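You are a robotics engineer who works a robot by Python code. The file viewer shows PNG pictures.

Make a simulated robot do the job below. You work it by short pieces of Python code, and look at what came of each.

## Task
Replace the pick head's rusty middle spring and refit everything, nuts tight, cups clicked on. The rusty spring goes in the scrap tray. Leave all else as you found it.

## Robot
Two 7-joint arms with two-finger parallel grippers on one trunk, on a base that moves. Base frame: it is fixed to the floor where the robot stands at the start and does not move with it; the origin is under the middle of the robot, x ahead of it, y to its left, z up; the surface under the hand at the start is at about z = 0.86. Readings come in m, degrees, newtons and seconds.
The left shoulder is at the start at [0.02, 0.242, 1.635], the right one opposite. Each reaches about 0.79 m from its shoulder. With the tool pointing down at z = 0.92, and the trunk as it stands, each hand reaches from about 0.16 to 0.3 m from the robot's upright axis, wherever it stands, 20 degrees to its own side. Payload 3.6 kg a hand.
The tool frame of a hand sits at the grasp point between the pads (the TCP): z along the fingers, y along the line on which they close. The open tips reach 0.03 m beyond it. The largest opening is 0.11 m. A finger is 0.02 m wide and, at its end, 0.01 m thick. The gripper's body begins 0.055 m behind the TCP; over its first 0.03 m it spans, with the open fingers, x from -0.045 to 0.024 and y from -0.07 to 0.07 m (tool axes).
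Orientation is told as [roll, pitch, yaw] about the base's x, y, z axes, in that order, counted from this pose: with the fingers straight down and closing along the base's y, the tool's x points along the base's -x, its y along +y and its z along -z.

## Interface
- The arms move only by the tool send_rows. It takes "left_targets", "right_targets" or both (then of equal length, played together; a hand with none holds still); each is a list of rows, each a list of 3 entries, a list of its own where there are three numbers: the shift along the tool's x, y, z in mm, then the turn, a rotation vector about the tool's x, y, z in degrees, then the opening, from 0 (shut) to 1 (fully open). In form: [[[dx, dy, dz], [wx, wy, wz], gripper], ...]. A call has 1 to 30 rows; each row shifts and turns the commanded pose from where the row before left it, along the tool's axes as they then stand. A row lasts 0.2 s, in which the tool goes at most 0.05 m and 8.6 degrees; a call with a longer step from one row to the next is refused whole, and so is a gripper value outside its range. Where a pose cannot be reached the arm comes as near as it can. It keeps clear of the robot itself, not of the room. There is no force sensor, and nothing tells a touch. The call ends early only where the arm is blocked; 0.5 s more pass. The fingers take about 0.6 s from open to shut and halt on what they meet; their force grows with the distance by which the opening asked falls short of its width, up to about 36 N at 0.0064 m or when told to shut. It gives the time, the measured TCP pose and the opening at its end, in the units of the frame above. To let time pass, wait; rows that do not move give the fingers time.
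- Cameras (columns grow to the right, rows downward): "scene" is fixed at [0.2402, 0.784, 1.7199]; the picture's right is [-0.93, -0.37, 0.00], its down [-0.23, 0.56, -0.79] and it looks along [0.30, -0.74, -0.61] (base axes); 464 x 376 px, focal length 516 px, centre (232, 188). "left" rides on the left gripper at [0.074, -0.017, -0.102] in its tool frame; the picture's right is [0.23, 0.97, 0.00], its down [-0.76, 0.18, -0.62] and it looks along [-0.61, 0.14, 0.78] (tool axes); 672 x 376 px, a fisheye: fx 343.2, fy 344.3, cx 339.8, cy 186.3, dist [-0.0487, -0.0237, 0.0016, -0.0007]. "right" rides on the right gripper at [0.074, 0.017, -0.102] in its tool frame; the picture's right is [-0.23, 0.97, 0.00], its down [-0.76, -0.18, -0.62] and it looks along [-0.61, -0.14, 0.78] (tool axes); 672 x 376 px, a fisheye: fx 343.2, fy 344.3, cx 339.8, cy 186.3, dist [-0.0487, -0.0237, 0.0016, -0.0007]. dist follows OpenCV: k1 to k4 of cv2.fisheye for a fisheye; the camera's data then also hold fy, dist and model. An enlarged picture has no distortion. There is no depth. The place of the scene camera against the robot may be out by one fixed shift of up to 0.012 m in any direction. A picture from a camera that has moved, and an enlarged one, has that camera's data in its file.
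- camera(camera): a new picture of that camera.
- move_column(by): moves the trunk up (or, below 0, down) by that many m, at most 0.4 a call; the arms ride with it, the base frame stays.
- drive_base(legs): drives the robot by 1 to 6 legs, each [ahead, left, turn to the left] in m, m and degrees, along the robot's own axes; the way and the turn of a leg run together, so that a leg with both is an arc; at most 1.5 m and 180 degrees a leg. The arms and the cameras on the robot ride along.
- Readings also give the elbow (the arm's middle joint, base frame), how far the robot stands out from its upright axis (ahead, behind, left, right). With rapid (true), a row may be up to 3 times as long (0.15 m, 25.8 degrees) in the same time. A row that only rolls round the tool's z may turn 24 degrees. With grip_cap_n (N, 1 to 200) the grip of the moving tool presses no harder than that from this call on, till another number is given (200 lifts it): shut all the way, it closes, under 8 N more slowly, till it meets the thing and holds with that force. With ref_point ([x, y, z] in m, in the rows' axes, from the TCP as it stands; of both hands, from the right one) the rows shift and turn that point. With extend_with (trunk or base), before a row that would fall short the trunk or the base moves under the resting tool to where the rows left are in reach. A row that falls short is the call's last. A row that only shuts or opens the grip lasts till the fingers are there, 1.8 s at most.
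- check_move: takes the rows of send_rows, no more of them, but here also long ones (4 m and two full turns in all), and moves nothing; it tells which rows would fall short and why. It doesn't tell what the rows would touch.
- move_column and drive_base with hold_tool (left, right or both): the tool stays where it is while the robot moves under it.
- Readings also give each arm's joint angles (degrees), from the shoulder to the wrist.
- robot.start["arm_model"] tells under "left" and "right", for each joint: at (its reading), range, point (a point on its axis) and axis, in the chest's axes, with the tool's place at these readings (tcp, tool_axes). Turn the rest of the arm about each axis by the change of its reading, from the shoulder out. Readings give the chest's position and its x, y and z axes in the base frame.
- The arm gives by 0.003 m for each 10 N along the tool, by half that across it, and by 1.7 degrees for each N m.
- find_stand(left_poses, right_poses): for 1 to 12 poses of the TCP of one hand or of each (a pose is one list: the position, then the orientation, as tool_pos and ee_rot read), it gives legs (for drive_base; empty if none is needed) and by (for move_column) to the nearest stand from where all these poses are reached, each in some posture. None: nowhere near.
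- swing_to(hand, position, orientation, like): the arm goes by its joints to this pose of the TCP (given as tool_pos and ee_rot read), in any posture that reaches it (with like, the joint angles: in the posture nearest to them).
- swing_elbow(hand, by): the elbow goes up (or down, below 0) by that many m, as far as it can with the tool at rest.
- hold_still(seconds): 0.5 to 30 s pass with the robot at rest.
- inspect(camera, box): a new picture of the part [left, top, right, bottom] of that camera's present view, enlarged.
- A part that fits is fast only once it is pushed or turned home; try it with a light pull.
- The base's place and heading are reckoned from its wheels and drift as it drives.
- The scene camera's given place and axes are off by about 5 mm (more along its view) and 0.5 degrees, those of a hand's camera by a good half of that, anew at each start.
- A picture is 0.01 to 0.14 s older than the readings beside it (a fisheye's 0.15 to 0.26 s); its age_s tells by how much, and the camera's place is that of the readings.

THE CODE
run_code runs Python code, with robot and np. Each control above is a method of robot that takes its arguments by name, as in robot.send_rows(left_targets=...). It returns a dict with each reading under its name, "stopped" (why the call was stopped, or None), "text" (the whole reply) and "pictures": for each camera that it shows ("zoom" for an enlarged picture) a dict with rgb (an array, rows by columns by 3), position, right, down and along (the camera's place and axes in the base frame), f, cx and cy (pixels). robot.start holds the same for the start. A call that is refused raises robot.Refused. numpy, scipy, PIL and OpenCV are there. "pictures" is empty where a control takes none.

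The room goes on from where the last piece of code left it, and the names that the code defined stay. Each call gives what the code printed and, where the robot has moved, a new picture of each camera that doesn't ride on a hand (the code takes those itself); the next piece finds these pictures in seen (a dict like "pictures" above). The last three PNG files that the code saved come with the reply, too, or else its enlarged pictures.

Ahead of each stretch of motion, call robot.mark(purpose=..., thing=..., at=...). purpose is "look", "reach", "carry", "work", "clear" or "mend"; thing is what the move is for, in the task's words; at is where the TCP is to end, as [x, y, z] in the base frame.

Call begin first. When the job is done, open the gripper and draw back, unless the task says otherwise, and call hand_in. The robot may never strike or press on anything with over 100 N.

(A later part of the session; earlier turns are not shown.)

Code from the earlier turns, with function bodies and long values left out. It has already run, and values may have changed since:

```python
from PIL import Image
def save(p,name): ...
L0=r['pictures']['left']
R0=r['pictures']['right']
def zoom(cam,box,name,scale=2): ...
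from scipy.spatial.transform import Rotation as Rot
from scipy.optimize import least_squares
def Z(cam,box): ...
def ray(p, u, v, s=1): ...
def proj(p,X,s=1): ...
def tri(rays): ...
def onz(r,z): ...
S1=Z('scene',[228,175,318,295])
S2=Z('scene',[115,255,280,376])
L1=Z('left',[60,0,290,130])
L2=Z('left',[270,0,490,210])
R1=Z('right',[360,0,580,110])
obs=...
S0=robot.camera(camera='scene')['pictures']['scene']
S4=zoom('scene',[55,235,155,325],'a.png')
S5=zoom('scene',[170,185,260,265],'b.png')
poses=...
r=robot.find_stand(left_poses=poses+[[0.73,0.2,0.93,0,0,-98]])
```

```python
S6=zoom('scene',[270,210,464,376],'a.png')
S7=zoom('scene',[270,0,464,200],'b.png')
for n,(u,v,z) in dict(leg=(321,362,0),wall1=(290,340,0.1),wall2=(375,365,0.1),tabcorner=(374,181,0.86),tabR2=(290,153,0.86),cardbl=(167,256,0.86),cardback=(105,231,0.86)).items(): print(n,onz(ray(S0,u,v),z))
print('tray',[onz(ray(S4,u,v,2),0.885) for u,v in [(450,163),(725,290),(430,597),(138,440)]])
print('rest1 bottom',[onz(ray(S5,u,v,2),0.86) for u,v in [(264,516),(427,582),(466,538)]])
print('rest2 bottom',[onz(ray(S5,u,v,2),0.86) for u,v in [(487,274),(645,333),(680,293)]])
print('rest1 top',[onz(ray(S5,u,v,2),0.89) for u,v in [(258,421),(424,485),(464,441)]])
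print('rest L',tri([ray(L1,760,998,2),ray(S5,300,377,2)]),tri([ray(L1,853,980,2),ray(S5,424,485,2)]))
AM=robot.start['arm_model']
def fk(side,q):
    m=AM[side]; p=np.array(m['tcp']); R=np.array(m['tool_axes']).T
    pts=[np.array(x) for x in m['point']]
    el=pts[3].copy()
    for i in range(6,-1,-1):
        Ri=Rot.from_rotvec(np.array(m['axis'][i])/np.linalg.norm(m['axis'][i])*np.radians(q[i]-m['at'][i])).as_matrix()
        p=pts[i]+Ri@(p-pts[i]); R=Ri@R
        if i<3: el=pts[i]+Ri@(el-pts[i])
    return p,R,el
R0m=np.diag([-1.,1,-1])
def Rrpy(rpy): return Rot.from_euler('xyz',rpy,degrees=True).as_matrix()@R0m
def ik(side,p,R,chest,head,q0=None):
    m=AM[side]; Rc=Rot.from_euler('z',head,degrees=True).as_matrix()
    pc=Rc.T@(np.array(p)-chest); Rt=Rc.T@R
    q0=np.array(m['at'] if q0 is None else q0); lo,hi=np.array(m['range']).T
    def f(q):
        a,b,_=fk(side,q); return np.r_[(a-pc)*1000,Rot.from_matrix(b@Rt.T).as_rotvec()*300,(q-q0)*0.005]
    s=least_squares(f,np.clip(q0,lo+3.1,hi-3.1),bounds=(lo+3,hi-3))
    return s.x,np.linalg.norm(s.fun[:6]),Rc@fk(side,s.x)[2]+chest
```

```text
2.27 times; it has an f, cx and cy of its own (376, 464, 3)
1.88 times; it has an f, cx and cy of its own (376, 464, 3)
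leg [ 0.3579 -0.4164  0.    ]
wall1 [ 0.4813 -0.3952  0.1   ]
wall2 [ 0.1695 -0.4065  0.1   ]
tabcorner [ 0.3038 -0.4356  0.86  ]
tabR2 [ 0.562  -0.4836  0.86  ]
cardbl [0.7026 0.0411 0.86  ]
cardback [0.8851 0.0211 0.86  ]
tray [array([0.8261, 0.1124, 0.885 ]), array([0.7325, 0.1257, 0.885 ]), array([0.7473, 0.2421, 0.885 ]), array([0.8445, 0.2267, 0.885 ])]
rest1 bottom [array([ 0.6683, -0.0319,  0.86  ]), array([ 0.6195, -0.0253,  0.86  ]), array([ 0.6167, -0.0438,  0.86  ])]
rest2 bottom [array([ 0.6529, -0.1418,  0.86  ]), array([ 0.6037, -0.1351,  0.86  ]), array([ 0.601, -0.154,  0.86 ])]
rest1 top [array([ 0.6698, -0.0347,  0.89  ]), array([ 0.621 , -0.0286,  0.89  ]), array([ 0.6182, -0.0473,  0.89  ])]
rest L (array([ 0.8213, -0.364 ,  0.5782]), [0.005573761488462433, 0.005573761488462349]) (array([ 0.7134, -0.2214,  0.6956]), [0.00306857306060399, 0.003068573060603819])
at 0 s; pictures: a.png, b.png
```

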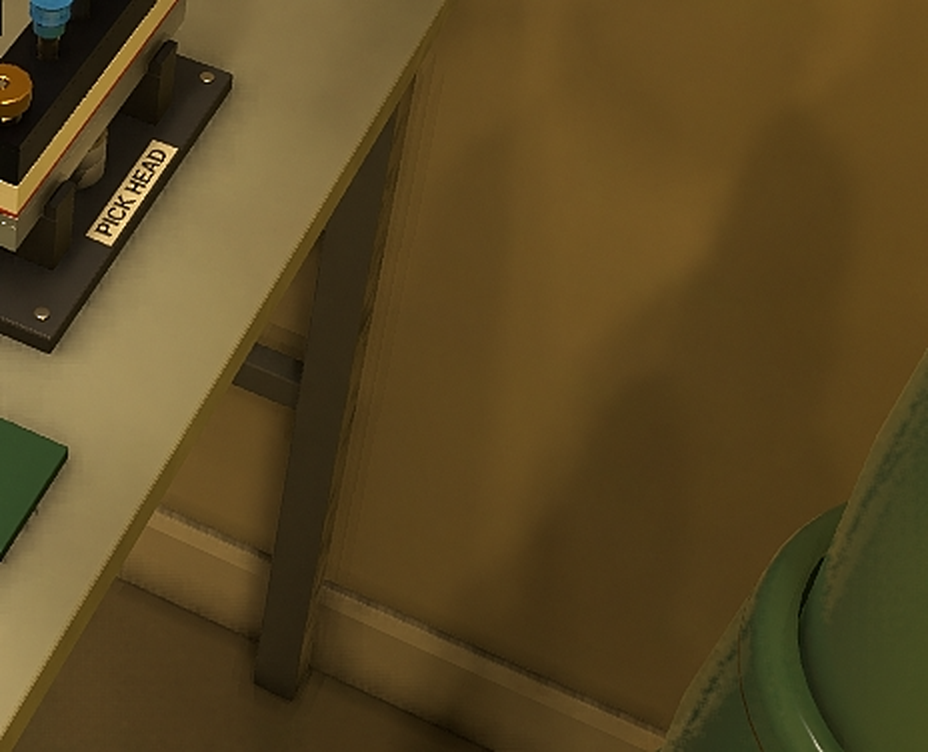

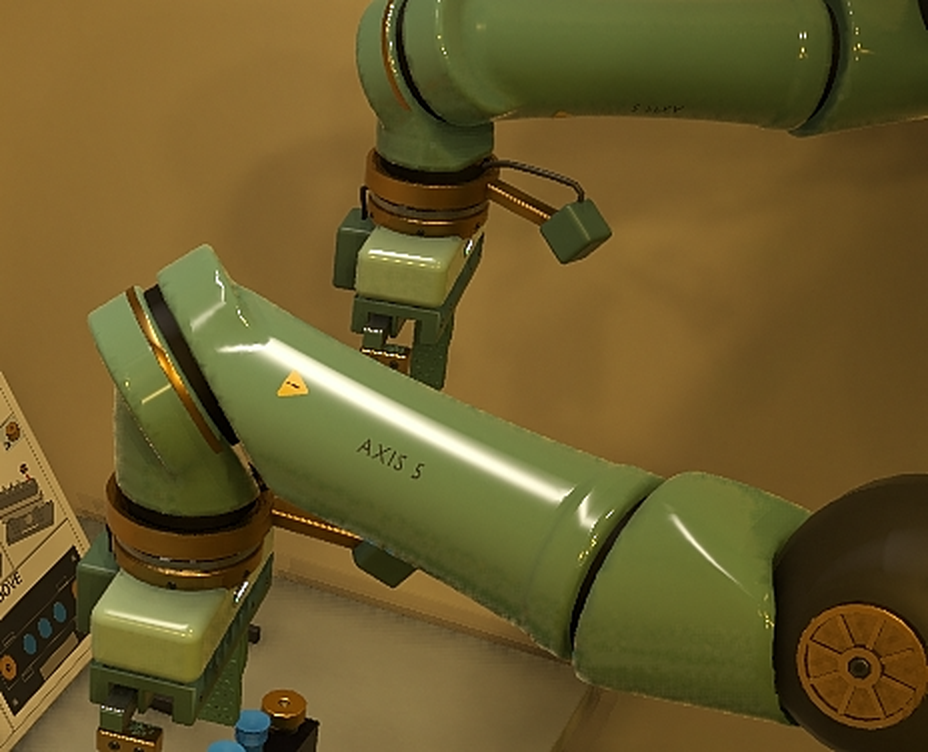

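```python
print([onz(ray(S6,u,v,2),0) for u,v in [(120,578),(255,640),(315,672),(490,750),(293,700),(257,684)]])
for h in (0.08,0.1,0.12): print(h,[onz(ray(S6,u,v,2),h) for u,v in [(163,508),(330,585),(660,735)]])
print('table edge',[onz(ray(S6,u,v,2),0.86) for u,v in [(440,5),(240,345),(5,740)]])
print('table right edge',[onz(ray(S7,u,v,2),0.86) for u,v in [(280,585),(450,640),(590,688)]])
print('card', tri([ray(S0,100,146),ray(S0,100,146)]) if 0 else '')
T={'studR':[0.478,-0.149,1.02],'studRup':[0.478,-0.149,1.11],'studL':[0.50,0.015,1.02],'pin':[0.514,0.138,0.90],'post':[0.48,0.27,0.90],'ring':[0.61,0.123,0.92],'spring':[0.555,0.248,0.91],'rest':[0.635,-0.09,0.93],'tray':[0.77,0.18,0.92]}
for base,dz in [((0.15,0,0),-0.35),((0.15,0.0,-15),-0.35),((0.17,0.03,-15),-0.3),((0.15,0.05,-25),-0.3)]:
    print(base,dz)
    ch=np.array([base[0],base[1],1.6344+dz])
    for k,p in T.items():
        q,e,el=ik('left',p,Rrpy([0,0,-98]),ch,base[2],q0=[27,20,-40,80,60,-114,-30])
        print('  ',k,q.round(0),round(e,1),el.round(2))
```

```text
[array([ 0.5162, -0.4729,  0.    ]), array([ 0.3902, -0.4553, -0.    ]), array([ 0.3351, -0.4435,  0.    ]), array([ 0.1846, -0.4247,  0.    ]), array([ 0.3459, -0.4102,  0.    ]), array([ 0.3777, -0.4139,  0.    ])]
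0.08 [array([ 0.4904, -0.4972,  0.08  ]), array([ 0.3387, -0.4731,  0.08  ]), array([ 0.0655, -0.4316,  0.08  ])]
0.1 [array([ 0.4873, -0.4816,  0.1   ]), array([ 0.3375, -0.4578,  0.1   ]), array([ 0.0676, -0.4168,  0.1   ])]
0.12 [array([ 0.4843, -0.466 ,  0.12  ]), array([ 0.3363, -0.4425,  0.12  ]), array([ 0.0698, -0.402 ,  0.12  ])]
table edge [array([ 0.3245, -0.2872,  0.86  ]), array([0.3642, 0.0047, 0.86  ]), array([0.3985, 0.2496, 0.86  ])]
table right edge [array([ 0.5539, -0.4725,  0.86  ]), array([ 0.4119, -0.4486,  0.86  ]), array([ 0.3024, -0.4268,  0.86  ])]
card 
(0.15, 0, 0) -0.35
   studR [  59.  -16.  -72.   78.  105. -137.   37.] 0.0 [0.42 0.13 1.14]
   studRup [  80.  -15.  -77.   80.  124. -129.   41.] 0.0 [0.46 0.13 1.24]
   studL [  65.   15.  -76.  106.  114. -128.   34.] 0.0 [0.45 0.3  1.16]
   pin [  29.   25.  -49.  106.   87. -133.    3.] 0.0 [0.33 0.35 1.04]
   post [  17.   46.  -36.  116.   88. -121.  -13.] 0.0 [0.26 0.45 1.07]
   ring [  38.   12.  -40.   83.   82. -134.  -10.] 0.0 [0.38 0.29 1.06]
   spring [  28.   35.  -38.  101.   90. -127.  -15.] 0.0 [0.32 0.41 1.06]
   rest [ 67. -20. -78.  30.  91. -97. -19.] 0.0 [0.43 0.11 1.18]
   tray [ 71.  -1. -56.  11.  79. -89. -61.] 22.0 [0.47 0.21 1.2 ]
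(0.15, 0.0, -15) -0.35
   studR [  65.    1.  -76.   93.  111. -129.   49.] 0.0 [0.5  0.13 1.16]
   studRup [  84.    2.  -81.   94.  127. -124.   51.] 0.0 [0.53 0.13 1.25]
   studL [  63.   32.  -75.  120.  115. -126.   44.] 0.0 [0.51 0.3  1.16]
   pin [  19.   42.  -42.  119.   88. -125.   11.] 0.0 [0.38 0.39 1.06]
   post [ -14.   56.  -11.  127.   84. -111.  -11.] 0.0 [0.28 0.48 1.11]
   ring [  32.   35.  -40.  100.   92. -128.    2.] 0.0 [0.43 0.34 1.07]
   spring [  10.   55.  -27.  115.   91. -113.  -11.] 0.0 [0.35 0.45 1.1 ]
   rest [  44.   -6.  -35.   64.   68. -130.   -1.] 0.0 [0.44 0.12 1.08]
   tray [  50.   22.  -27.   50.   72. -114.  -40.] 0.0 [0.49 0.26 1.12]
(0.17, 0.03, -15) -0.3
   studR [  49.   -8.  -67.   85.   97. -138.   46.] 0.0 [0.46 0.13 1.14]
   studRup [  73.   -4.  -79.   89.  118. -127.   52.] 0.0 [0.53 0.13 1.25]
   studL [  52.   25.  -73.  116.  105. -129.   45.] 0.0 [0.51 0.3  1.16]
   pin [   9.   29.  -36.  113.   73. -126.    4.] 0.0 [0.35 0.37 1.06]
   post [ -13.   49.  -20.  124.   72. -107.  -12.] 0.0 [0.29 0.49 1.12]
   ring [  23.   24.  -35.   96.   78. -127.   -3.] 0.0 [0.41 0.33 1.08]
   spring [   5.   45.  -26.  112.   79. -113.  -12.] 0.0 [0.35 0.45 1.11]
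   rest [  43.   -9.  -40.   54.   58. -115.   -7.] 0.0 [0.45 0.13 1.13]
   tray [  47.   19.  -30.   49.   67. -106.  -41.] 0.0 [0.5  0.28 1.15]
(0.15, 0.05, -25) -0.3
   studR [  51.    0.  -65.   87.   98. -136.   49.] 0.0 [0.48 0.13 1.15]
   studRup [  73.    4.  -77.   91.  118. -127.   55.] 0.0 [0.54 0.13 1.25]
   studL [  50.   32.  -69.  118.  105. -128.   49.] 0.0 [0.53 0.3  1.16]
   pin [   4.   35.  -31.  116.   74. -122.    9.] 0.0 [0.38 0.39 1.07]
   post [ -27.   36.    0.  127.   70. -115.  -15.] 0.0 [0.27 0.46 1.1 ]
   ring [  19.   33.  -31.  100.   80. -123.    1.] 0.0 [0.44 0.35 1.09]
   spring [  -7.   48.  -14.  116.   79. -110.   -9.] 0.0 [0.37 0.47 1.12]
   rest [  42.   -2.  -35.   59.   61. -118.   -3.] 0.0 [0.46 0.14 1.12]
   tray [  40.   28.  -25.   57.   72. -109.  -35.] 0.0 [0.51 0.3  1.14]
at 0 s; pictures: none, as the robot has not moved
```

```python
def rpy_of(R): return Rot.from_matrix(R@R0m).as_euler('xyz',degrees=True)
for uv in [(408,376),(425,335),(464,285)]:
    o,d=ray(S0,*uv); t=-(o[:2]@d[:2])/(d[:2]@d[:2]); print('trunk tangent',o+t*d)
BASE=np.array([0.16,0.02,-20]); CH=np.array([0.16,0.02,1.3644])
Rw=Rrpy([0,-45,18]); pw=np.array([0.36,-0.285,1.07])
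print(Rw)
Rc=Rot.from_euler('z',-20,degrees=True).as_matrix()
q,e,el=ik('right',pw,Rw,CH,-20,q0=[-25,5,-10,130,60,-80,60]); print(q.round(1),e,el)
q0=np.array(AM['right']['at'])
for s in np.linspace(0,1,8):
    p,R,el=fk('right',q0+(q-q0)*s); wr=p-0.19*R[:,2]
    print(s.round(2),p+[0,0,1.6344],el+[0,0,1.6344],'gap',round(el[1]-0.075+0.415+0.141*el[0],3),round(wr[1]-0.06+0.415+0.141*wr[0],3))
qpark=q
def handcam(side,p,R):
    s=-1 if side=='left' else 1
    ref=L0 if side=='left' else R0
    Rt=Rrpy(robot.start[side+'_ee_rot']); pt=np.array(robot.start[side+'_tool_pos'])
    c=dict(ref); c['position']=p+R@Rt.T@(ref['position']-pt)
    for k in ('right','down','along'): c[k]=R@Rt.T@ref[k]
    return c
c=handcam('right',pw,Rw); print(c['position'])
for k,p in dict(T,tip=pw+0.03*Rw[:,2]).items(): print(k,proj(c,np.array(p)-[0,0,0.02*(k!='tip')]).round(0))
```

```text
trunk tangent [ 0.1154 -0.018   0.6277]
trunk tangent [ 0.1113 -0.0179  0.7855]
trunk tangent [ 0.0768 -0.0157  0.9616]
[[-0.6725 -0.309   0.6725]
 [-0.2185  0.9511  0.2185]
 [-0.7071  0.     -0.7071]]
[ -19.6    5.    14.3  141.    75.2 -106.1   -2.3] 15.839440364737547 [ 0.011  -0.2196  1.063 ]
0.0 [ 0.4362 -0.2064  1.1904] [ 0.1785 -0.3383  1.3826] gap 0.027 0.21
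0.14 [ 0.4189 -0.1725  1.203 ] [ 0.1505 -0.3292  1.3639] gap 0.032 0.209
0.29 [ 0.4028 -0.153   1.2214] [ 0.1198 -0.3202  1.3484] gap 0.037 0.197
0.43 [ 0.3872 -0.1477  1.2427] [ 0.0868 -0.3114  1.3367] gap 0.041 0.178
0.57 [ 0.3708 -0.1548  1.2649] [ 0.052  -0.3026  1.329 ] gap 0.045 0.153
0.71 [ 0.3519 -0.1718  1.2868] [ 0.0159 -0.2938  1.3257] gap 0.048 0.125
0.86 [ 0.3293 -0.1954  1.3083] [-0.021 -0.285  1.327] gap 0.052 0.098
1.0 [ 0.3024 -0.222   1.3303] [-0.058  -0.2761  1.333 ] gap 0.056 0.075
[ 0.2368 -0.3065  1.0889]
studR [460. 101.]
studRup [483. 204.]
studL [561. 107.]
pin [575.  38.]
post [622.  43.]
ring [540.  71.]
spring [596.  61.]
rest [428.  81.]
tray [514. 103.]
tip [339. 136.]
at 0 s; pictures: none, as the robot has not moved
```

```python
pw=np.array([0.365,-0.285,1.04])
q,e,el=ik('right',pw,Rw,CH,-20,q0=[-22,5,10,130,70,-100,0]); print(q.round(1),e,el)
p,R,el=fk('right',q); p=p+[0,0,1.6344]; print(p,rpy_of(R),el)
for s in np.linspace(0,1,5):
    _,_,el=fk('right',q0+(q-q0)*s); print(round(el[1]-0.075+0.415+0.141*el[0],3),end=' ')
assert e<1
robot.mark(purpose='clear',thing='right arm, tucked away from the wall and the pick head',at=p.tolist())
r=robot.swing_to(hand='right',position=p.tolist(),orientation=rpy_of(R).tolist(),like=q.tolist()); print(r['text'])
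```

```text
[-23.5   5.8  11.3 139.6  68.7 -97.4  -6.8] 0.0001102871014917264 [-0.0084 -0.2153  1.0691]
[ 0.297  -0.2165  1.31  ] [  0. -45.  38.] [-0.0778 -0.2787 -0.2953]
0.027 0.034 0.04 0.045 0.05 time_s: 2.1
left_tool_pos: [0.4595, 0.1207, 1.1691]
left_ee_rot: [0.0, 0.1, 0.0]
left_gripper_width: 0.1102
left_joint angles: [27.7, -1.3, -23.0, 66.9, 47.0, -114.0, 59.3]
left_elbow: [0.1904, 0.2234, 1.3709]
right_tool_pos: [0.2962, -0.2175, 1.3099]
right_ee_rot: [0.1, -44.9, 38.0]
right_gripper_width: 0.1099
right_joint angles: [-24.1, 7.8, 10.4, 139.6, 68.2, -95.4, -5.9]
right_elbow: [-0.079, -0.2901, 1.3438]
trunk travel left (down, up): [-0.748, 0.015]
robot x, y, heading: [-0.0, 0.0003, -0.3]
stands out: [0.518, 0.27, 0.3, 0.359]
chest position: [-0.0006, -0.0002, 1.6348]
chest axes: [[1.0, 0.0, 0.0], [0.0, 1.0, 0.0001], [0.0, -0.0001, 1.0]]
at 2 s; pictures: scene
```

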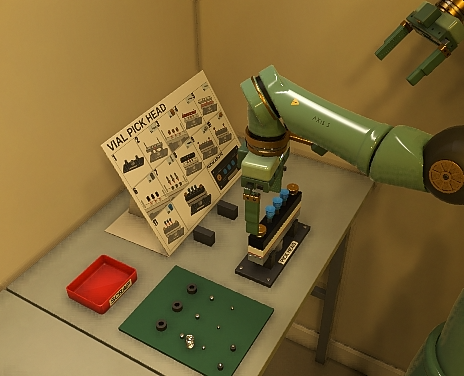

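```python
robot.mark(purpose='reach',thing='pick head (lower the trunk to working height)',at=[0.459,0.121,1.169])
r=robot.move_column(by=-0.27,hold_tool='left'); print(r['text'])
```

```text
time_s: 4.2
left_tool_pos: [0.4595, 0.1211, 1.1696]
left_ee_rot: [0.0, 0.1, 0.0]
left_gripper_width: 0.1102
left_joint angles: [27.8, -8.9, -11.7, 82.8, 55.8, -145.7, 71.9]
left_elbow: [0.1871, 0.1871, 1.2774]
left hand out of reach, approached as far as the arm can: row 1
right_tool_pos: [0.2978, -0.2165, 1.2132]
right_ee_rot: [0.1, -44.9, 38.0]
right_gripper_width: 0.1099
right_joint angles: [-24.0, 7.8, 10.3, 139.7, 68.1, -95.3, -6.0]
right_elbow: [-0.0781, -0.2897, 1.2445]
trunk travel left (down, up): [-0.652, 0.111]
robot x, y, heading: [-0.0, 0.0003, -0.3]
stands out: [0.514, 0.27, 0.303, 0.358]
chest position: [0.0016, 0.0007, 1.5395]
chest axes: [[1.0, 0.0, -0.0031], [0.0, 1.0, 0.0001], [0.0031, -0.0001, 1.0]]
at 4 s; pictures: scene
```

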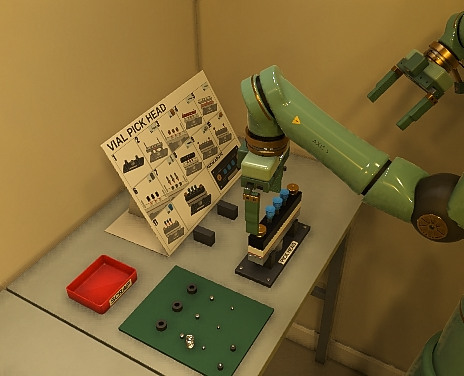

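```python
def ik_el(side,p,R,chest,head,elz,q0):
    m=AM[side]; Rc=Rot.from_euler('z',head,degrees=True).as_matrix()
    pc=Rc.T@(np.array(p)-chest); Rt=Rc.T@R; lo,hi=np.array(m['range']).T
    def f(q):
        a,b,el=fk(side,q); return np.r_[(a-pc)*1000,Rot.from_matrix(b@Rt.T).as_rotvec()*300,(el[2]+chest[2]-elz)*20]
    s=least_squares(f,np.array(q0,float),bounds=(lo+3,hi-3))
    return s.x,np.linalg.norm(s.fun[:6]),Rc@fk(side,s.x)[2]+chest
YAW=-98
for k,p in dict(T,pre=[0.496,-0.02,1.11]).items():
    q,e,el=ik_el('left',p,Rrpy([0,0,YAW]),CH,-20,1.27,[60,30,-70,100,100,-110,30]); print(k,q.round(0),round(e,1),el.round(2))
ch=np.array(r['chest position'])
p,R,el=fk('left',q); print(p+ch,rpy_of(R),el+ch)
q0=np.array(r['left_joint angles'])
for s in np.linspace(0,1,6):
    a,b,el=fk('left',q0+(q-q0)*s); print(a+ch,rpy_of(b).round(0),el+ch)
qpre=q; ppre=p+ch; Rpre=R
```

```text
studR [ 73.   3. -99.  88. 102. -95.  39.] 0.0 [0.54 0.13 1.27]
studRup [  72.    4.  -82.   94.  114. -121.   51.] 0.0 [0.54 0.13 1.27]
studL [ 71.  34. -99. 117.  96. -96.  38.] 0.0 [0.56 0.29 1.27]
pin [  70.   46. -122.  111.   72.  -64.   20.] 0.0 [0.53 0.36 1.27]
post [ 36.  73. -91. 120.  62. -65.   1.] 0.0 [0.43 0.49 1.27]
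ring [  69.   45. -110.   95.   88.  -69.   -0.] 0.0 [0.54 0.35 1.27]
spring [ 51.  67. -96. 109.  76. -67.  -7.] 0.0 [0.46 0.46 1.27]
rest [  75.    5. -117.   57.  111.  -69.   -4.] 0.0 [0.54 0.14 1.27]
tray [  72.   33. -115.   48.  120.  -64.  -47.] 0.0 [0.56 0.29 1.27]
pre [  70.   28.  -81.  119.  115. -121.   51.] 0.0 [0.56 0.26 1.27]
[0.331  0.078  1.2851] [ -0.   0. -78.] [0.294  0.3636 1.4451]
[0.4603 0.122  1.1712] [ 0. -0.  0.] [0.1896 0.1885 1.2812]
[0.4943 0.082  1.2522] [ -1. -14. -16.] [0.2264 0.2217 1.304 ]
[0.4842 0.0433 1.3043] [  3. -20. -35.] [0.2566 0.256  1.3336]
[0.4451 0.0238 1.3197] [  8. -19. -54.] [0.2786 0.2913 1.3682]
[0.3915 0.0353 1.307 ] [  7. -10. -69.] [0.2914 0.3273 1.4061]
[0.331  0.078  1.2851] [ -0.   0. -78.] [0.294  0.3636 1.4451]
at 4 s; pictures: none, as the robot has not moved
```

```python
robot.mark(purpose='reach',thing='left cup of the pick head',at=[0.496,-0.02,1.11])
r=robot.swing_to(hand='left',position=ppre.tolist(),orientation=rpy_of(Rpre).tolist(),like=qpre.tolist()); print(r['text'])
r=robot.move_column(by=-0.175); print(r['text'])
```

```text
time_s: 6.5
left_tool_pos: [0.331, 0.0779, 1.2837]
left_ee_rot: [0.0, 0.0, -78.2]
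left_gripper_width: 0.1102
left_joint angles: [72.6, 28.5, -83.9, 118.8, 114.6, -117.1, 49.9]
left_elbow: [0.2975, 0.3649, 1.4594]
right_tool_pos: [0.2981, -0.2168, 1.2131]
right_ee_rot: [0.1, -44.9, 38.0]
right_gripper_width: 0.1099
right_joint angles: [-24.1, 7.8, 10.3, 139.6, 68.0, -95.3, -6.0]
right_elbow: [-0.0781, -0.2897, 1.2445]
trunk travel left (down, up): [-0.652, 0.111]
robot x, y, heading: [-0.0, 0.0003, -0.3]
stands out: [0.402, 0.27, 0.425, 0.358]
chest position: [0.0018, 0.0007, 1.5394]
chest axes: [[1.0, 0.0, -0.0032], [0.0, 1.0, 0.0001], [0.0032, -0.0001, 1.0]]
time_s: 7.6
left_tool_pos: [0.3318, 0.0781, 1.2725]
left_ee_rot: [-0.1, 0.0, -78.2]
left_gripper_width: 0.1102
left_joint angles: [76.3, 28.6, -88.2, 118.5, 113.4, -111.7, 47.7]
left_elbow: [0.3011, 0.3664, 1.4605]
right_tool_pos: [0.2978, -0.2163, 1.1989]
right_ee_rot: [0.2, -44.9, 37.8]
right_gripper_width: 0.1099
right_joint angles: [-25.5, 15.0, 7.0, 139.2, 65.8, -87.9, -3.2]
right_elbow: [-0.0823, -0.3251, 1.245]
trunk travel left (down, up): [-0.639, 0.124]
robot x, y, heading: [-0.0, 0.0002, -0.3]
stands out: [0.403, 0.27, 0.424, 0.385]
chest position: [0.0037, 0.0008, 1.5259]
chest axes: [[1.0, 0.0, -0.004], [0.0, 1.0, -0.0004], [0.004, 0.0004, 1.0]]
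stopped: the arm was blocked; the commanded pose is now the measured one
at 8 s; pictures: scene
```

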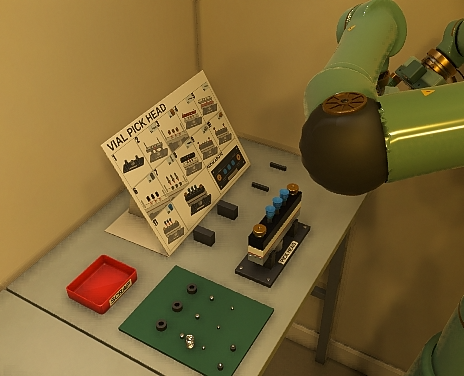

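```python
robot.mark(purpose='reach',thing='left cup of the pick head (stand nearer the bench, away from the wall)',at=[0.498,0.0,1.27])
a=Rot.from_euler('z',10,degrees=True).apply([0.16,0.04,0])/0.995
r=robot.drive_base(legs=[[float(a[0]),float(a[1]),-20]]); print(r['text'])
```

```text
time_s: 9.8
left_tool_pos: [0.4979, -0.0057, 1.2708]
left_ee_rot: [0.1, 0.0, -99.0]
left_gripper_width: 0.1102
left_joint angles: [76.3, 28.6, -88.2, 118.6, 113.4, -111.6, 47.8]
left_elbow: [0.5706, 0.2738, 1.4612]
right_tool_pos: [0.3625, -0.2686, 1.1989]
right_ee_rot: [0.2, -45.0, 17.3]
right_gripper_width: 0.1099
right_joint angles: [-25.4, 14.9, 6.9, 139.2, 65.6, -88.0, -3.2]
right_elbow: [-0.0275, -0.2383, 1.2423]
trunk travel left (down, up): [-0.641, 0.122]
robot x, y, heading: [0.1627, 0.0405, -20.7]
stands out: [0.401, 0.292, 0.423, 0.385]
chest position: [0.1624, 0.0376, 1.5279]
chest axes: [[0.9353, -0.3538, -0.0029], [0.3538, 0.9353, 0.0003], [0.0026, -0.0013, 1.0]]
at 10 s; pictures: scene
```

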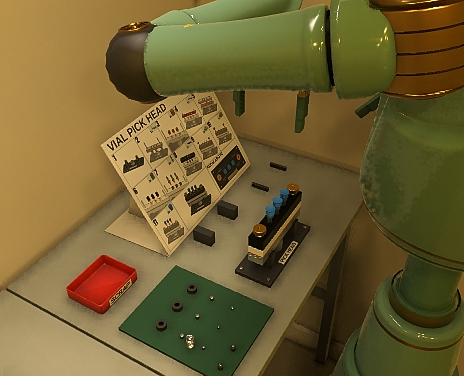

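```python
import pickle
ST={'r':r}
CMD={s:[np.array(r[s+'_tool_pos']),Rrpy(r[s+'_ee_rot']),1.0] for s in ('left','right')}
PICS={}
def snap(name,cam='left',box=None,scale=1,file=None):
    if box is None: p=robot.camera(camera=cam)['pictures'][cam]
    else: p=robot.inspect(camera=cam,box=[int(round(b)) for b in box])['pictures']['zoom']
    p=dict(p); rr=ST['r']
    if cam!='scene':
        p['tp']=np.array(rr[cam+'_tool_pos']); p['tR']=Rrpy(rr[cam+'_ee_rot']); p['w']=rr[cam+'_gripper_width']; p['cp']=CMD[cam][0].copy(); p['cR']=CMD[cam][1].copy()
    p['cam']=cam; PICS[name]=p
    if file:
        im=Image.fromarray(p['rgb'])
        if scale!=1: im=im.resize((int(im.width*scale),int(im.height*scale)),Image.LANCZOS)
        im.save(file)
    return p
def mkrows(start,poses):
    p,R,g=start; rows=[]
    for p2,R2,g2 in poses:
        rows.append([(R.T@(p2-p)*1000).tolist(),np.degrees(Rot.from_matrix(R.T@R2).as_rotvec()).tolist(),float(np.clip(g2,0,1))]); p,R=p2,R2
    return rows
def seg(a,p=None,R=None,g=None,v=0.04,w=8,n=None,ease=True):
    p0,R0_,g0=a; p=p0 if p is None else np.array(p,float); R=R0_ if R is None else R; g=g0 if g is None else g
    rv=Rot.from_matrix(R0_.T@R).as_rotvec(); d=np.linalg.norm(p-p0)
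    k=1.35 if ease else 1
    if n is None: n=max(1,int(np.ceil(max(k*d/v,k*np.degrees(np.linalg.norm(rv))/w)-1e-9)))
    out=[]
    for i in range(1,n+1):
        s=i/n
        if ease: s=0.35*s+0.65*(3*s*s-2*s**3)
        out.append([p0+(p-p0)*s,R0_@Rot.from_rotvec(rv*s).as_matrix(),g0+(g-g0)*s])
    return out
def brief(r,side='left'):
    lines=[l for l in r['text'].split('\n') if not any(l.startswith(k) for k in ('time_s','left_','right_','trunk travel','robot x','stands out','chest'))]
    print(f"t={r['time_s']} {side} pos",r[side+'_tool_pos'],'rot',r[side+'_ee_rot'],'w',r[side+'_gripper_width'],'err',((np.array(r[side+'_tool_pos'])-CMD[side][0])*1000).round(1),'q',r[side+'_joint angles'],'el',r[side+'_elbow'],'chest z',r['chest position'][2],lines)
    return lines
def play(poses,rposes=None,quiet=False,**kw):
    for i in range(0,len(poses),30):
        ch=poses[i:i+30]; a=dict(left_targets=mkrows(CMD['left'],ch))
        if rposes: a['right_targets']=mkrows(CMD['right'],rposes[i:i+30])
        r=robot.send_rows(**a,**kw); ST['r']=r
        CMD['left']=[np.array(ch[-1][0]),ch[-1][1],ch[-1][2]]
        if rposes: CMD['right']=list(rposes[i:i+30][-1])
        bad=r['stopped'] or 'out of reach' in r['text'] or 'short' in r['text']
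        if bad or not quiet: brief(r)
        if bad: raise RuntimeError('move ended early: '+r['text'])
    return r
def chk(poses):
    r=robot.check_move(left_targets=mkrows(CMD['left'],poses)); print(r['text']); return r
snap('h0',file='a.png'); snap('h0z',box=[230,0,430,200],file='b.png')
snap('r0','right',file='c.png')
RY=Rrpy([0,0,YAW])
P=seg(CMD['left'],[0.497,-0.015,1.12],RY); chk(P)
```

```text
every row is in reach
at 10 s; pictures: scene, a.png, b.png, c.png
```

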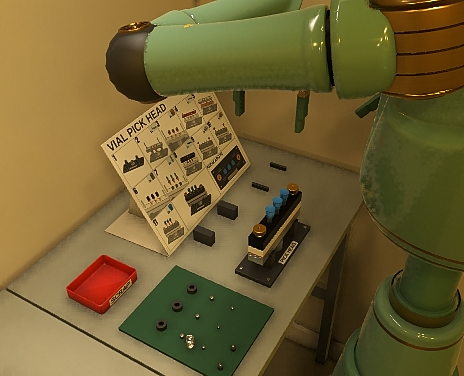

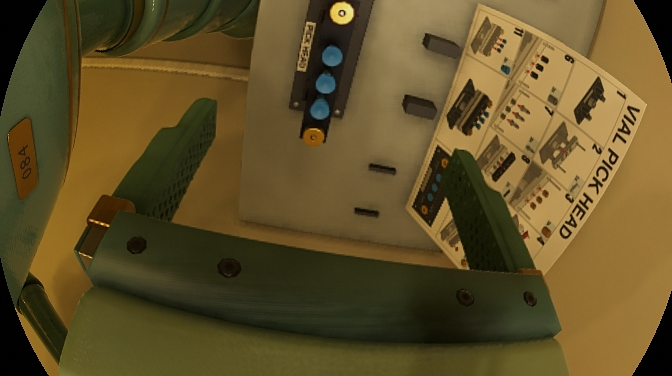

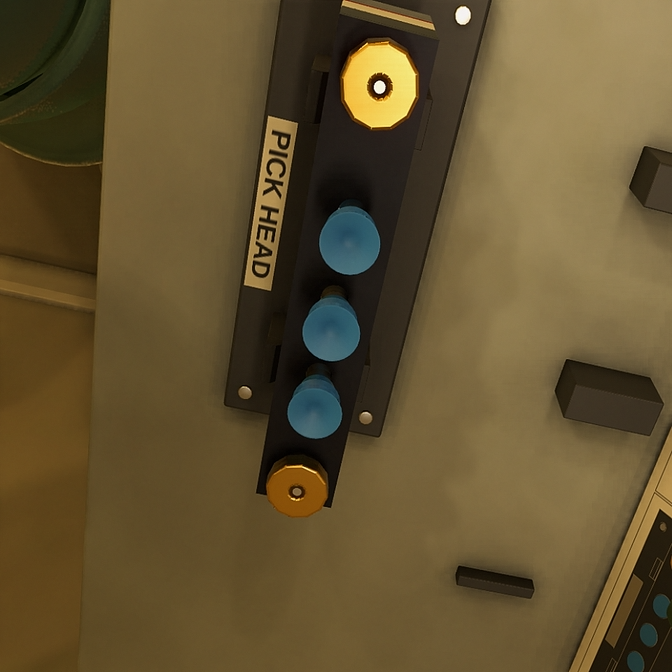

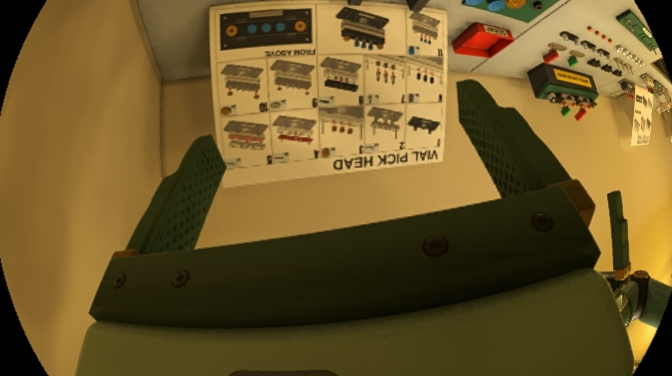

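```python
def rot_save(p,file,ang,scale=1.6):
    im=Image.fromarray(p['rgb']).rotate(ang,expand=False,resample=Image.BICUBIC); im.resize((int(im.width*scale),int(im.height*scale)),Image.LANCZOS).save(file)
rot_save(snap('c1',box=[490,55,570,135]),'a.png',110)
rot_save(snap('c2',box=[465,5,565,105]),'b.png',110)
rot_save(snap('c3','right',box=[220,50,370,110]),'c.png',180)
snap('f0a',box=[165,85,235,155]); snap('f0b',box=[425,135,495,205]);
```

```text
at 10 s; pictures: a.png, b.png, c.png
```

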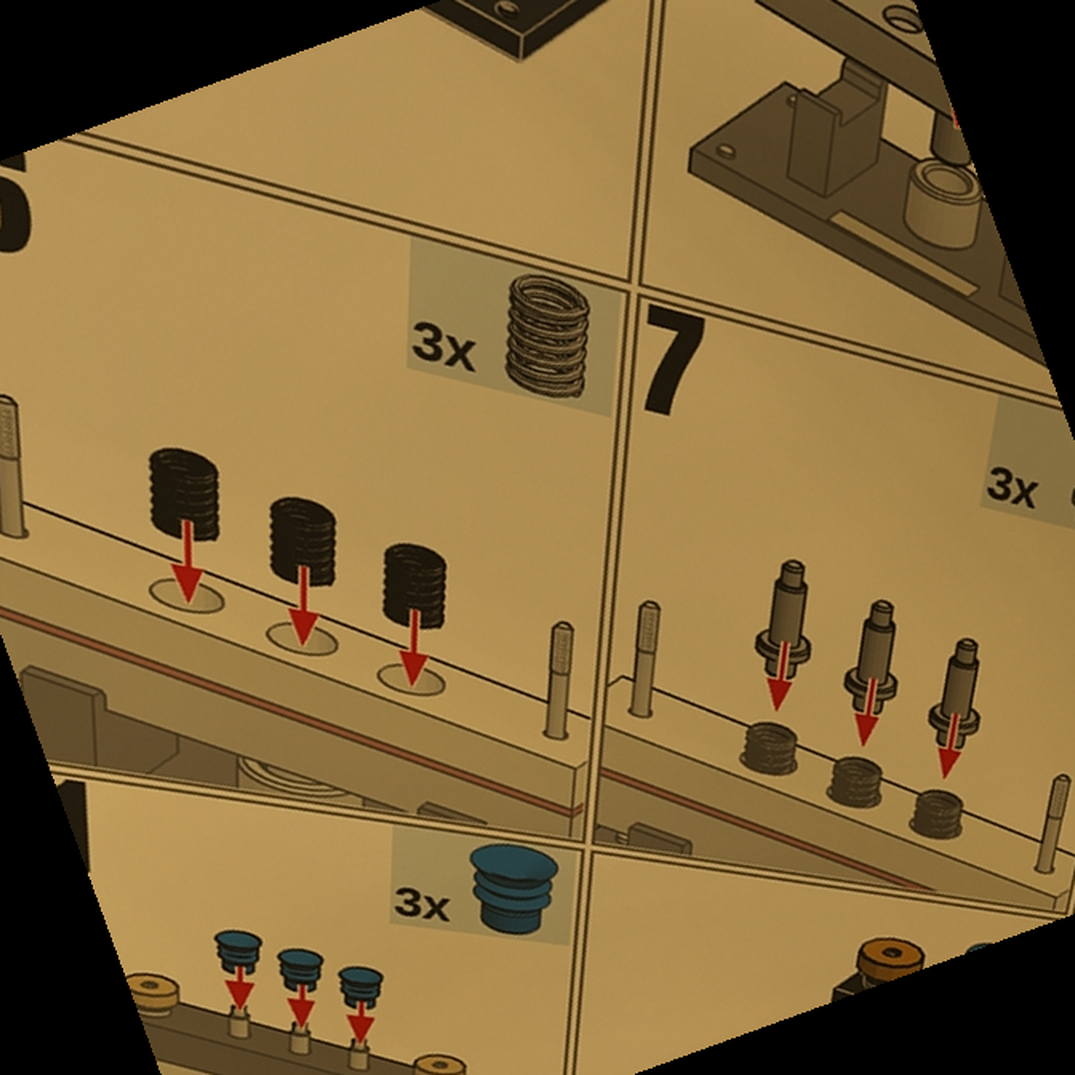

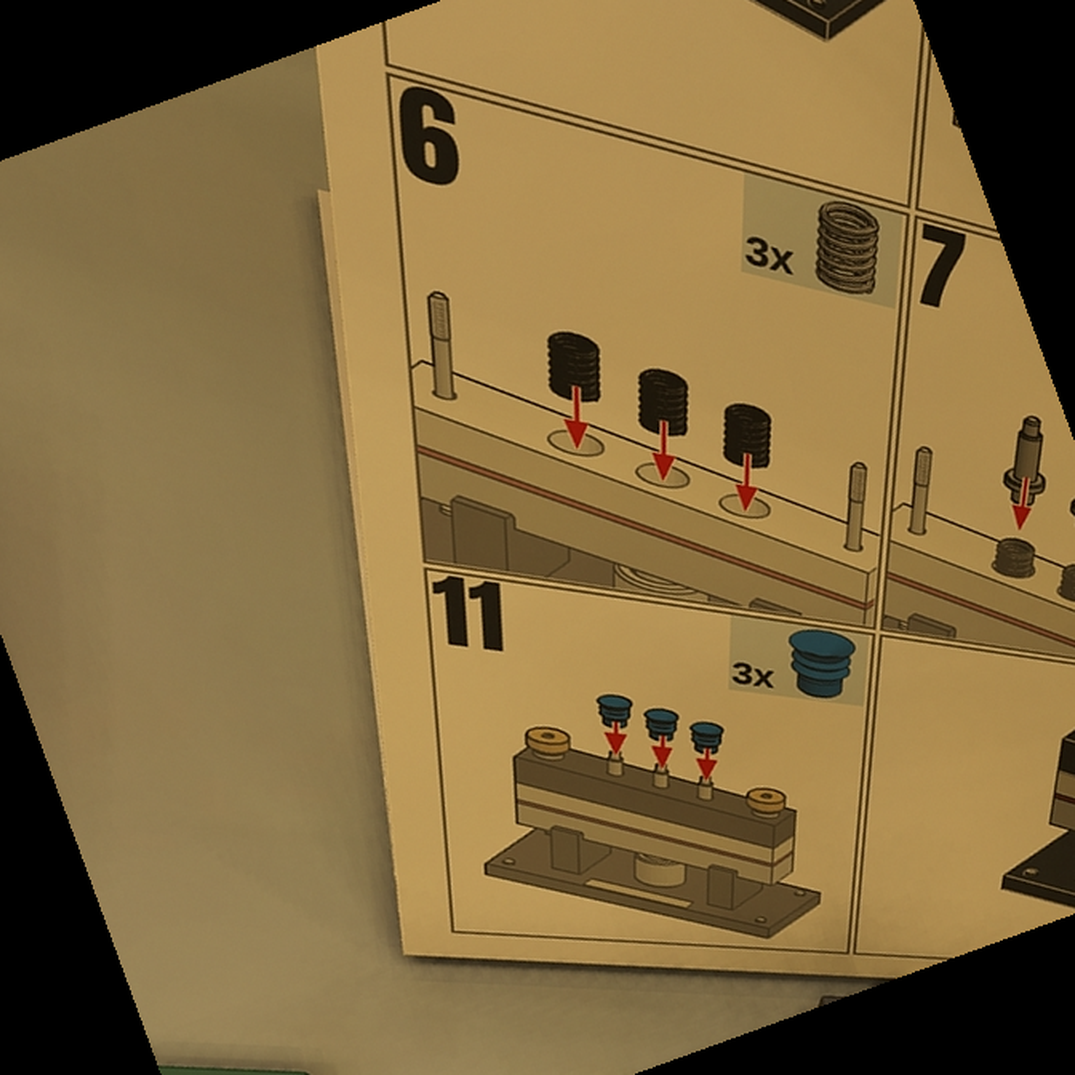

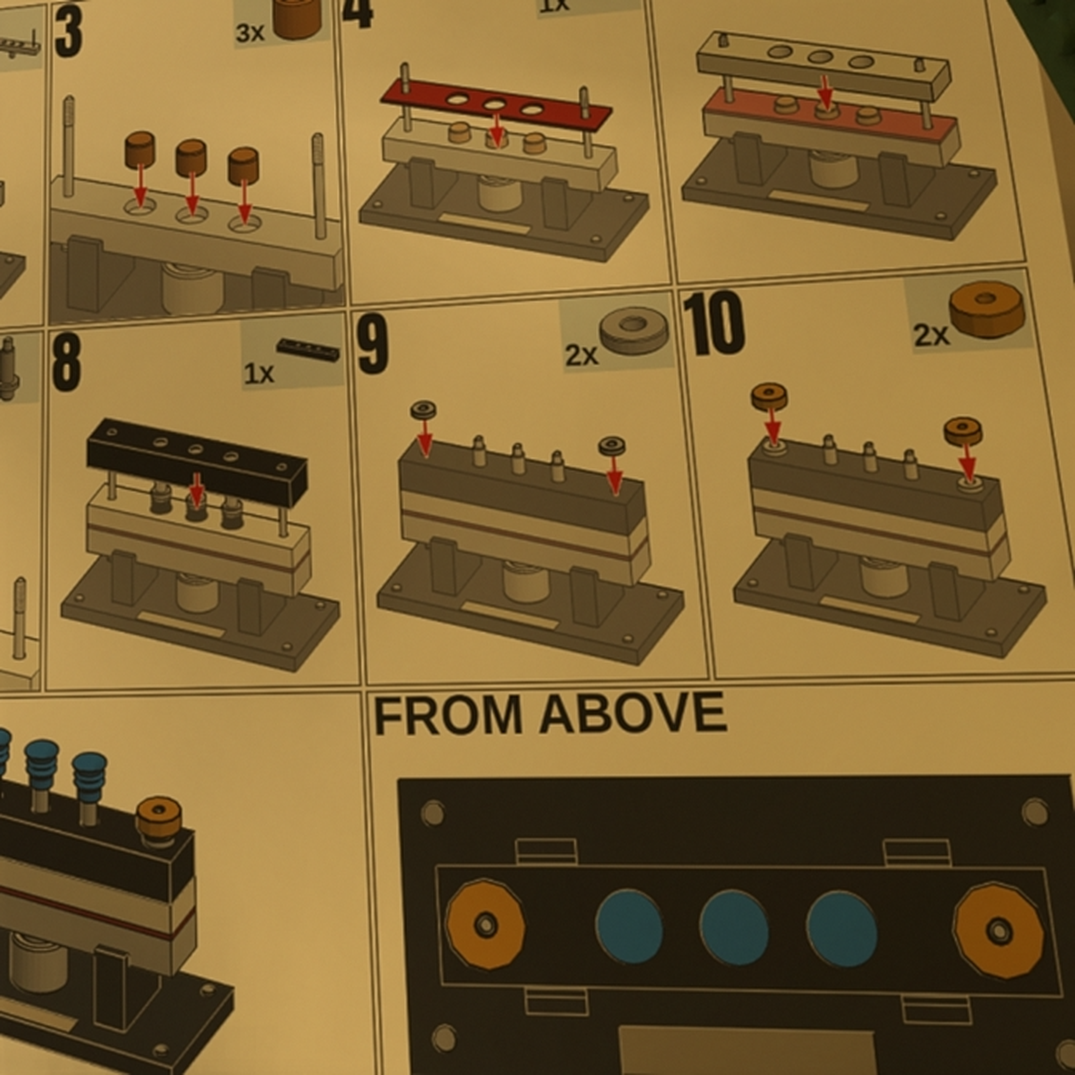

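```python
P=seg(CMD['left'],[0.497,-0.015,1.13],RY,g=0.6,n=4)
RP=seg(CMD['right'],g=0.0,n=3,ease=False); RP.append(RP[-1])
robot.mark(purpose='reach',thing='left cup',at=[0.497,-0.015,1.13])
r=play(P,RP); print(r['right_elbow'],r['right_joint angles'],r['right_gripper_width'])
snap('h1',file='a.png'); snap('h1z',box=[200,0,440,240],file='b.png')
```

```text
t=11.1 left pos [0.4969, -0.0168, 1.1288] rot [-0.2, -0.1, -98.1] w 0.0661 err [-0.1 -1.8 -1.2] q [57.1, 24.9, -90.6, 104.6, 88.5, -101.0, 35.6] el [0.5367, 0.2675, 1.371] chest z 1.5286 ["left joints allow a turn about the tool's z of: [200.0, -130.0]", "right joints allow a turn about the tool's z of: [90.0, -230.0]"]
[-0.0318, -0.2365, 1.2446] [-25.5, 15.0, 6.9, 139.1, 65.6, -87.8, -3.2] 0.0
at 11 s; pictures: scene, a.png, b.png
```

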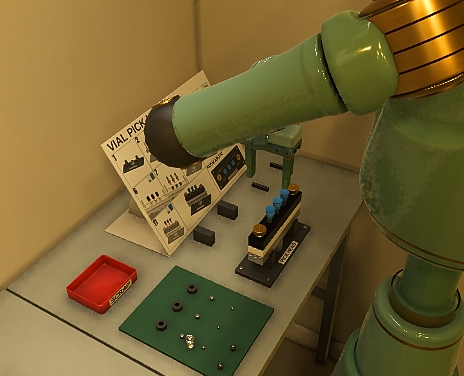

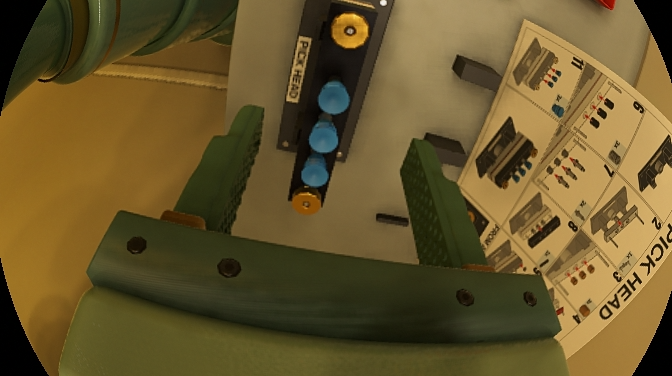

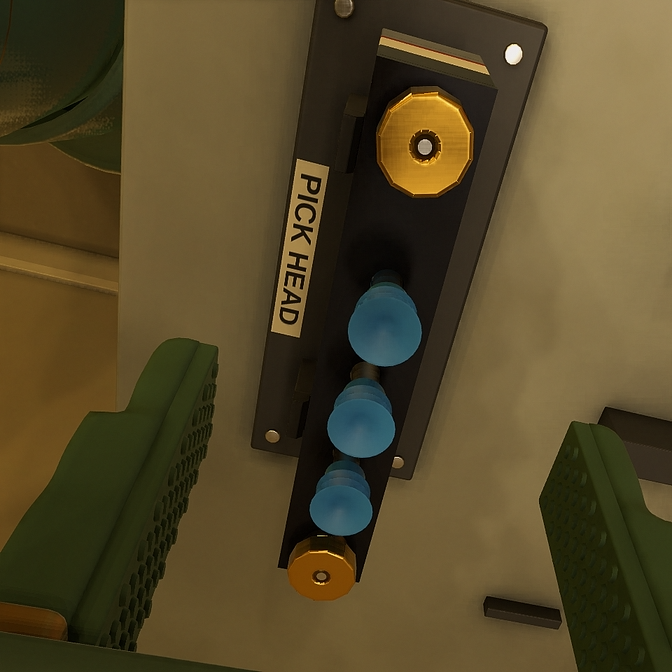

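```python
robot.mark(purpose='reach',thing='left cup (trunk down to reach the mat too)',at=[0.497,-0.016,1.129])
r=robot.move_column(by=-0.16,hold_tool='left'); ST['r']=r; print(r['text'])
snap('h2',file='a.png'); snap('r1','right',file='b.png')
```

```text
time_s: 13.0
left_tool_pos: [0.4977, -0.0152, 1.1317]
left_ee_rot: [-0.1, -0.2, -98.0]
left_gripper_width: 0.0661
left_joint angles: [66.4, 26.3, -89.6, 112.9, 100.4, -107.7, 43.8]
left_elbow: [0.557, 0.2674, 1.3418]
right_tool_pos: [0.3631, -0.2674, 1.1274]
right_ee_rot: [0.3, -44.8, 17.1]
right_gripper_width: 0.0
right_joint angles: [-26.7, 33.7, -1.8, 139.1, 58.4, -71.0, 7.3]
right_elbow: [-0.0482, -0.3253, 1.215]
trunk travel left (down, up): [-0.571, 0.192]
robot x, y, heading: [0.1624, 0.0404, -20.7]
stands out: [0.394, 0.292, 0.41, 0.487]
chest position: [0.1658, 0.0363, 1.4588]
chest axes: [[0.9354, -0.3534, -0.011], [0.3534, 0.9355, -0.0002], [0.0104, -0.0038, 0.9999]]
stopped: the arm was blocked; the commanded pose is now the measured one
at 13 s; pictures: scene, a.png, b.png
```

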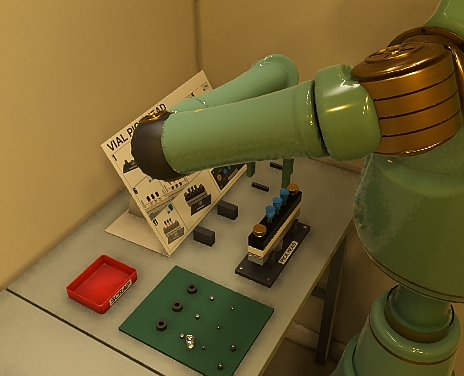

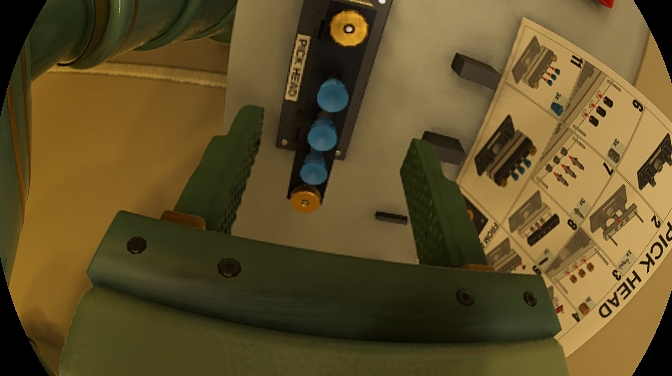

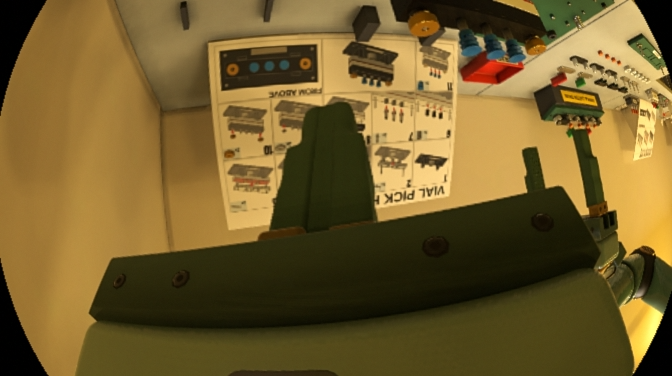

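```python
for s in ('left','right'): CMD[s]=[np.array(r[s+'_tool_pos']),Rrpy(r[s+'_ee_rot']),CMD[s][2]]
snap('h2z',box=[200,0,440,240])
robot.mark(purpose='mend',thing='right elbow, away from the wall',at=r['right_tool_pos'])
r=robot.swing_elbow(hand='right',by=-0.045); ST['r']=r; print(r['text'])
g=CMD['left'][2]
for name,pts in dict(rest=[[0.635,-0.09,1.05],[0.635,-0.09,0.925]],mat=[[0.5,0.14,1.1],[0.514,0.138,0.895],[0.48,0.27,0.895],[0.61,0.123,0.92]],studR=[[0.478,-0.149,1.12],[0.478,-0.149,1.0]],tray=[[0.6,0.18,1.1],[0.76,0.18,0.93]]).items():
    print(name); chk([[np.array(p),RY,g] for p in pts])
```

```text
time_s: 14.1
left_tool_pos: [0.4974, -0.0148, 1.1312]
left_ee_rot: [-0.1, -0.2, -98.0]
left_gripper_width: 0.0661
left_joint angles: [66.5, 26.3, -89.7, 113.1, 100.5, -107.7, 44.0]
left_elbow: [0.557, 0.2674, 1.3418]
right_tool_pos: [0.3628, -0.2683, 1.1268]
right_ee_rot: [0.2, -44.8, 17.2]
right_gripper_width: 0.0
right_joint angles: [-25.1, 11.2, 8.6, 139.2, 66.4, -90.5, -5.7]
right_elbow: [-0.0232, -0.2173, 1.1697]
trunk travel left (down, up): [-0.571, 0.192]
robot x, y, heading: [0.1624, 0.0405, -20.7]
stands out: [0.393, 0.292, 0.41, 0.363]
chest position: [0.1655, 0.0376, 1.458]
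chest axes: [[0.9354, -0.3533, -0.0111], [0.3534, 0.9355, -0.0005], [0.0106, -0.0035, 0.9999]]
rest
left hand would fall short: row 2 (row 2: the arm is stretched; short by 0.011 m and 0.0 degrees; the last pose is in reach with the trunk moved by -0.1 m; with extend_with the robot looks for a place from which the rows are in reach)
mat
every row is in reach
studR
every row is in reach
tray
every row is in reach
at 14 s; pictures: scene, 056_zoom.png
```

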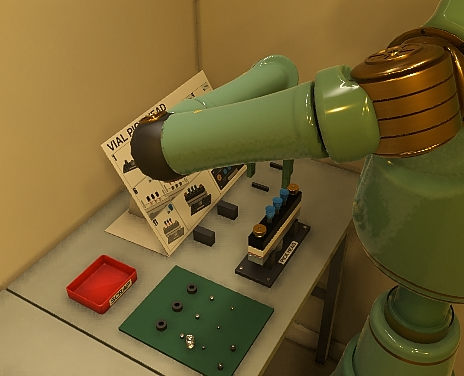

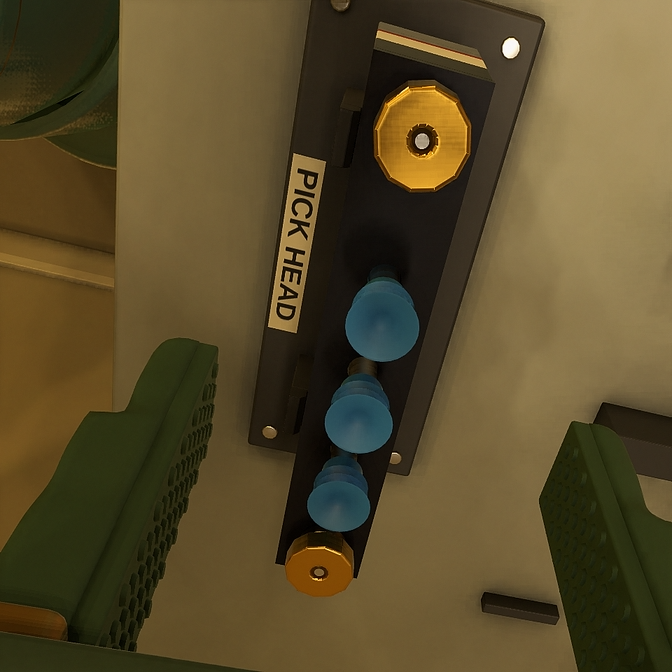

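```python
ch=np.array(r['chest position'])
pw=np.array([0.365,-0.28,1.04]); Rw=Rrpy([0,-45,17])
q,e,el=ik('right',pw,Rw,ch,-20.7,q0=[-25,4,10,125,66,-95,-6]); print(q.round(1),e,el)
assert e<1 and el[1]>-0.25
robot.mark(purpose='look',thing='pick head, side view from the idle right hand',at=pw.tolist())
r=robot.swing_to(hand='right',position=pw.tolist(),orientation=[0,-45,17],like=q.tolist()); ST['r']=r; print(r['text'])
CMD['right']=[np.array(r['right_tool_pos']),Rrpy(r['right_ee_rot']),0.0]
snap('r2','right',file='a.png'); snap('r2z','right',box=[400,50,570,220],file='b.png',scale=2)
```

```text
[-26.3   2.8  11.7 122.7  63.7 -78.7 -28.8] 0.00036721723825837926 [-0.0144 -0.1752  1.1666]
time_s: 15.1
left_tool_pos: [0.4972, -0.0151, 1.1312]
left_ee_rot: [-0.1, -0.2, -98.0]
left_gripper_width: 0.0661
left_joint angles: [66.5, 26.3, -89.7, 113.1, 100.5, -107.8, 44.0]
left_elbow: [0.557, 0.2674, 1.3418]
right_tool_pos: [0.3656, -0.2806, 1.0394]
right_ee_rot: [0.3, -45.0, 17.1]
right_gripper_width: 0.0
right_joint angles: [-25.7, 3.6, 11.3, 122.6, 64.0, -78.4, -28.4]
right_elbow: [-0.0156, -0.1799, 1.1665]
trunk travel left (down, up): [-0.571, 0.192]
robot x, y, heading: [0.1624, 0.0405, -20.7]
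stands out: [0.393, 0.292, 0.41, 0.361]
chest position: [0.1652, 0.0371, 1.4578]
chest axes: [[0.9354, -0.3534, -0.0111], [0.3534, 0.9355, -0.0001], [0.0104, -0.0039, 0.9999]]
at 15 s; pictures: scene, a.png, b.png
```

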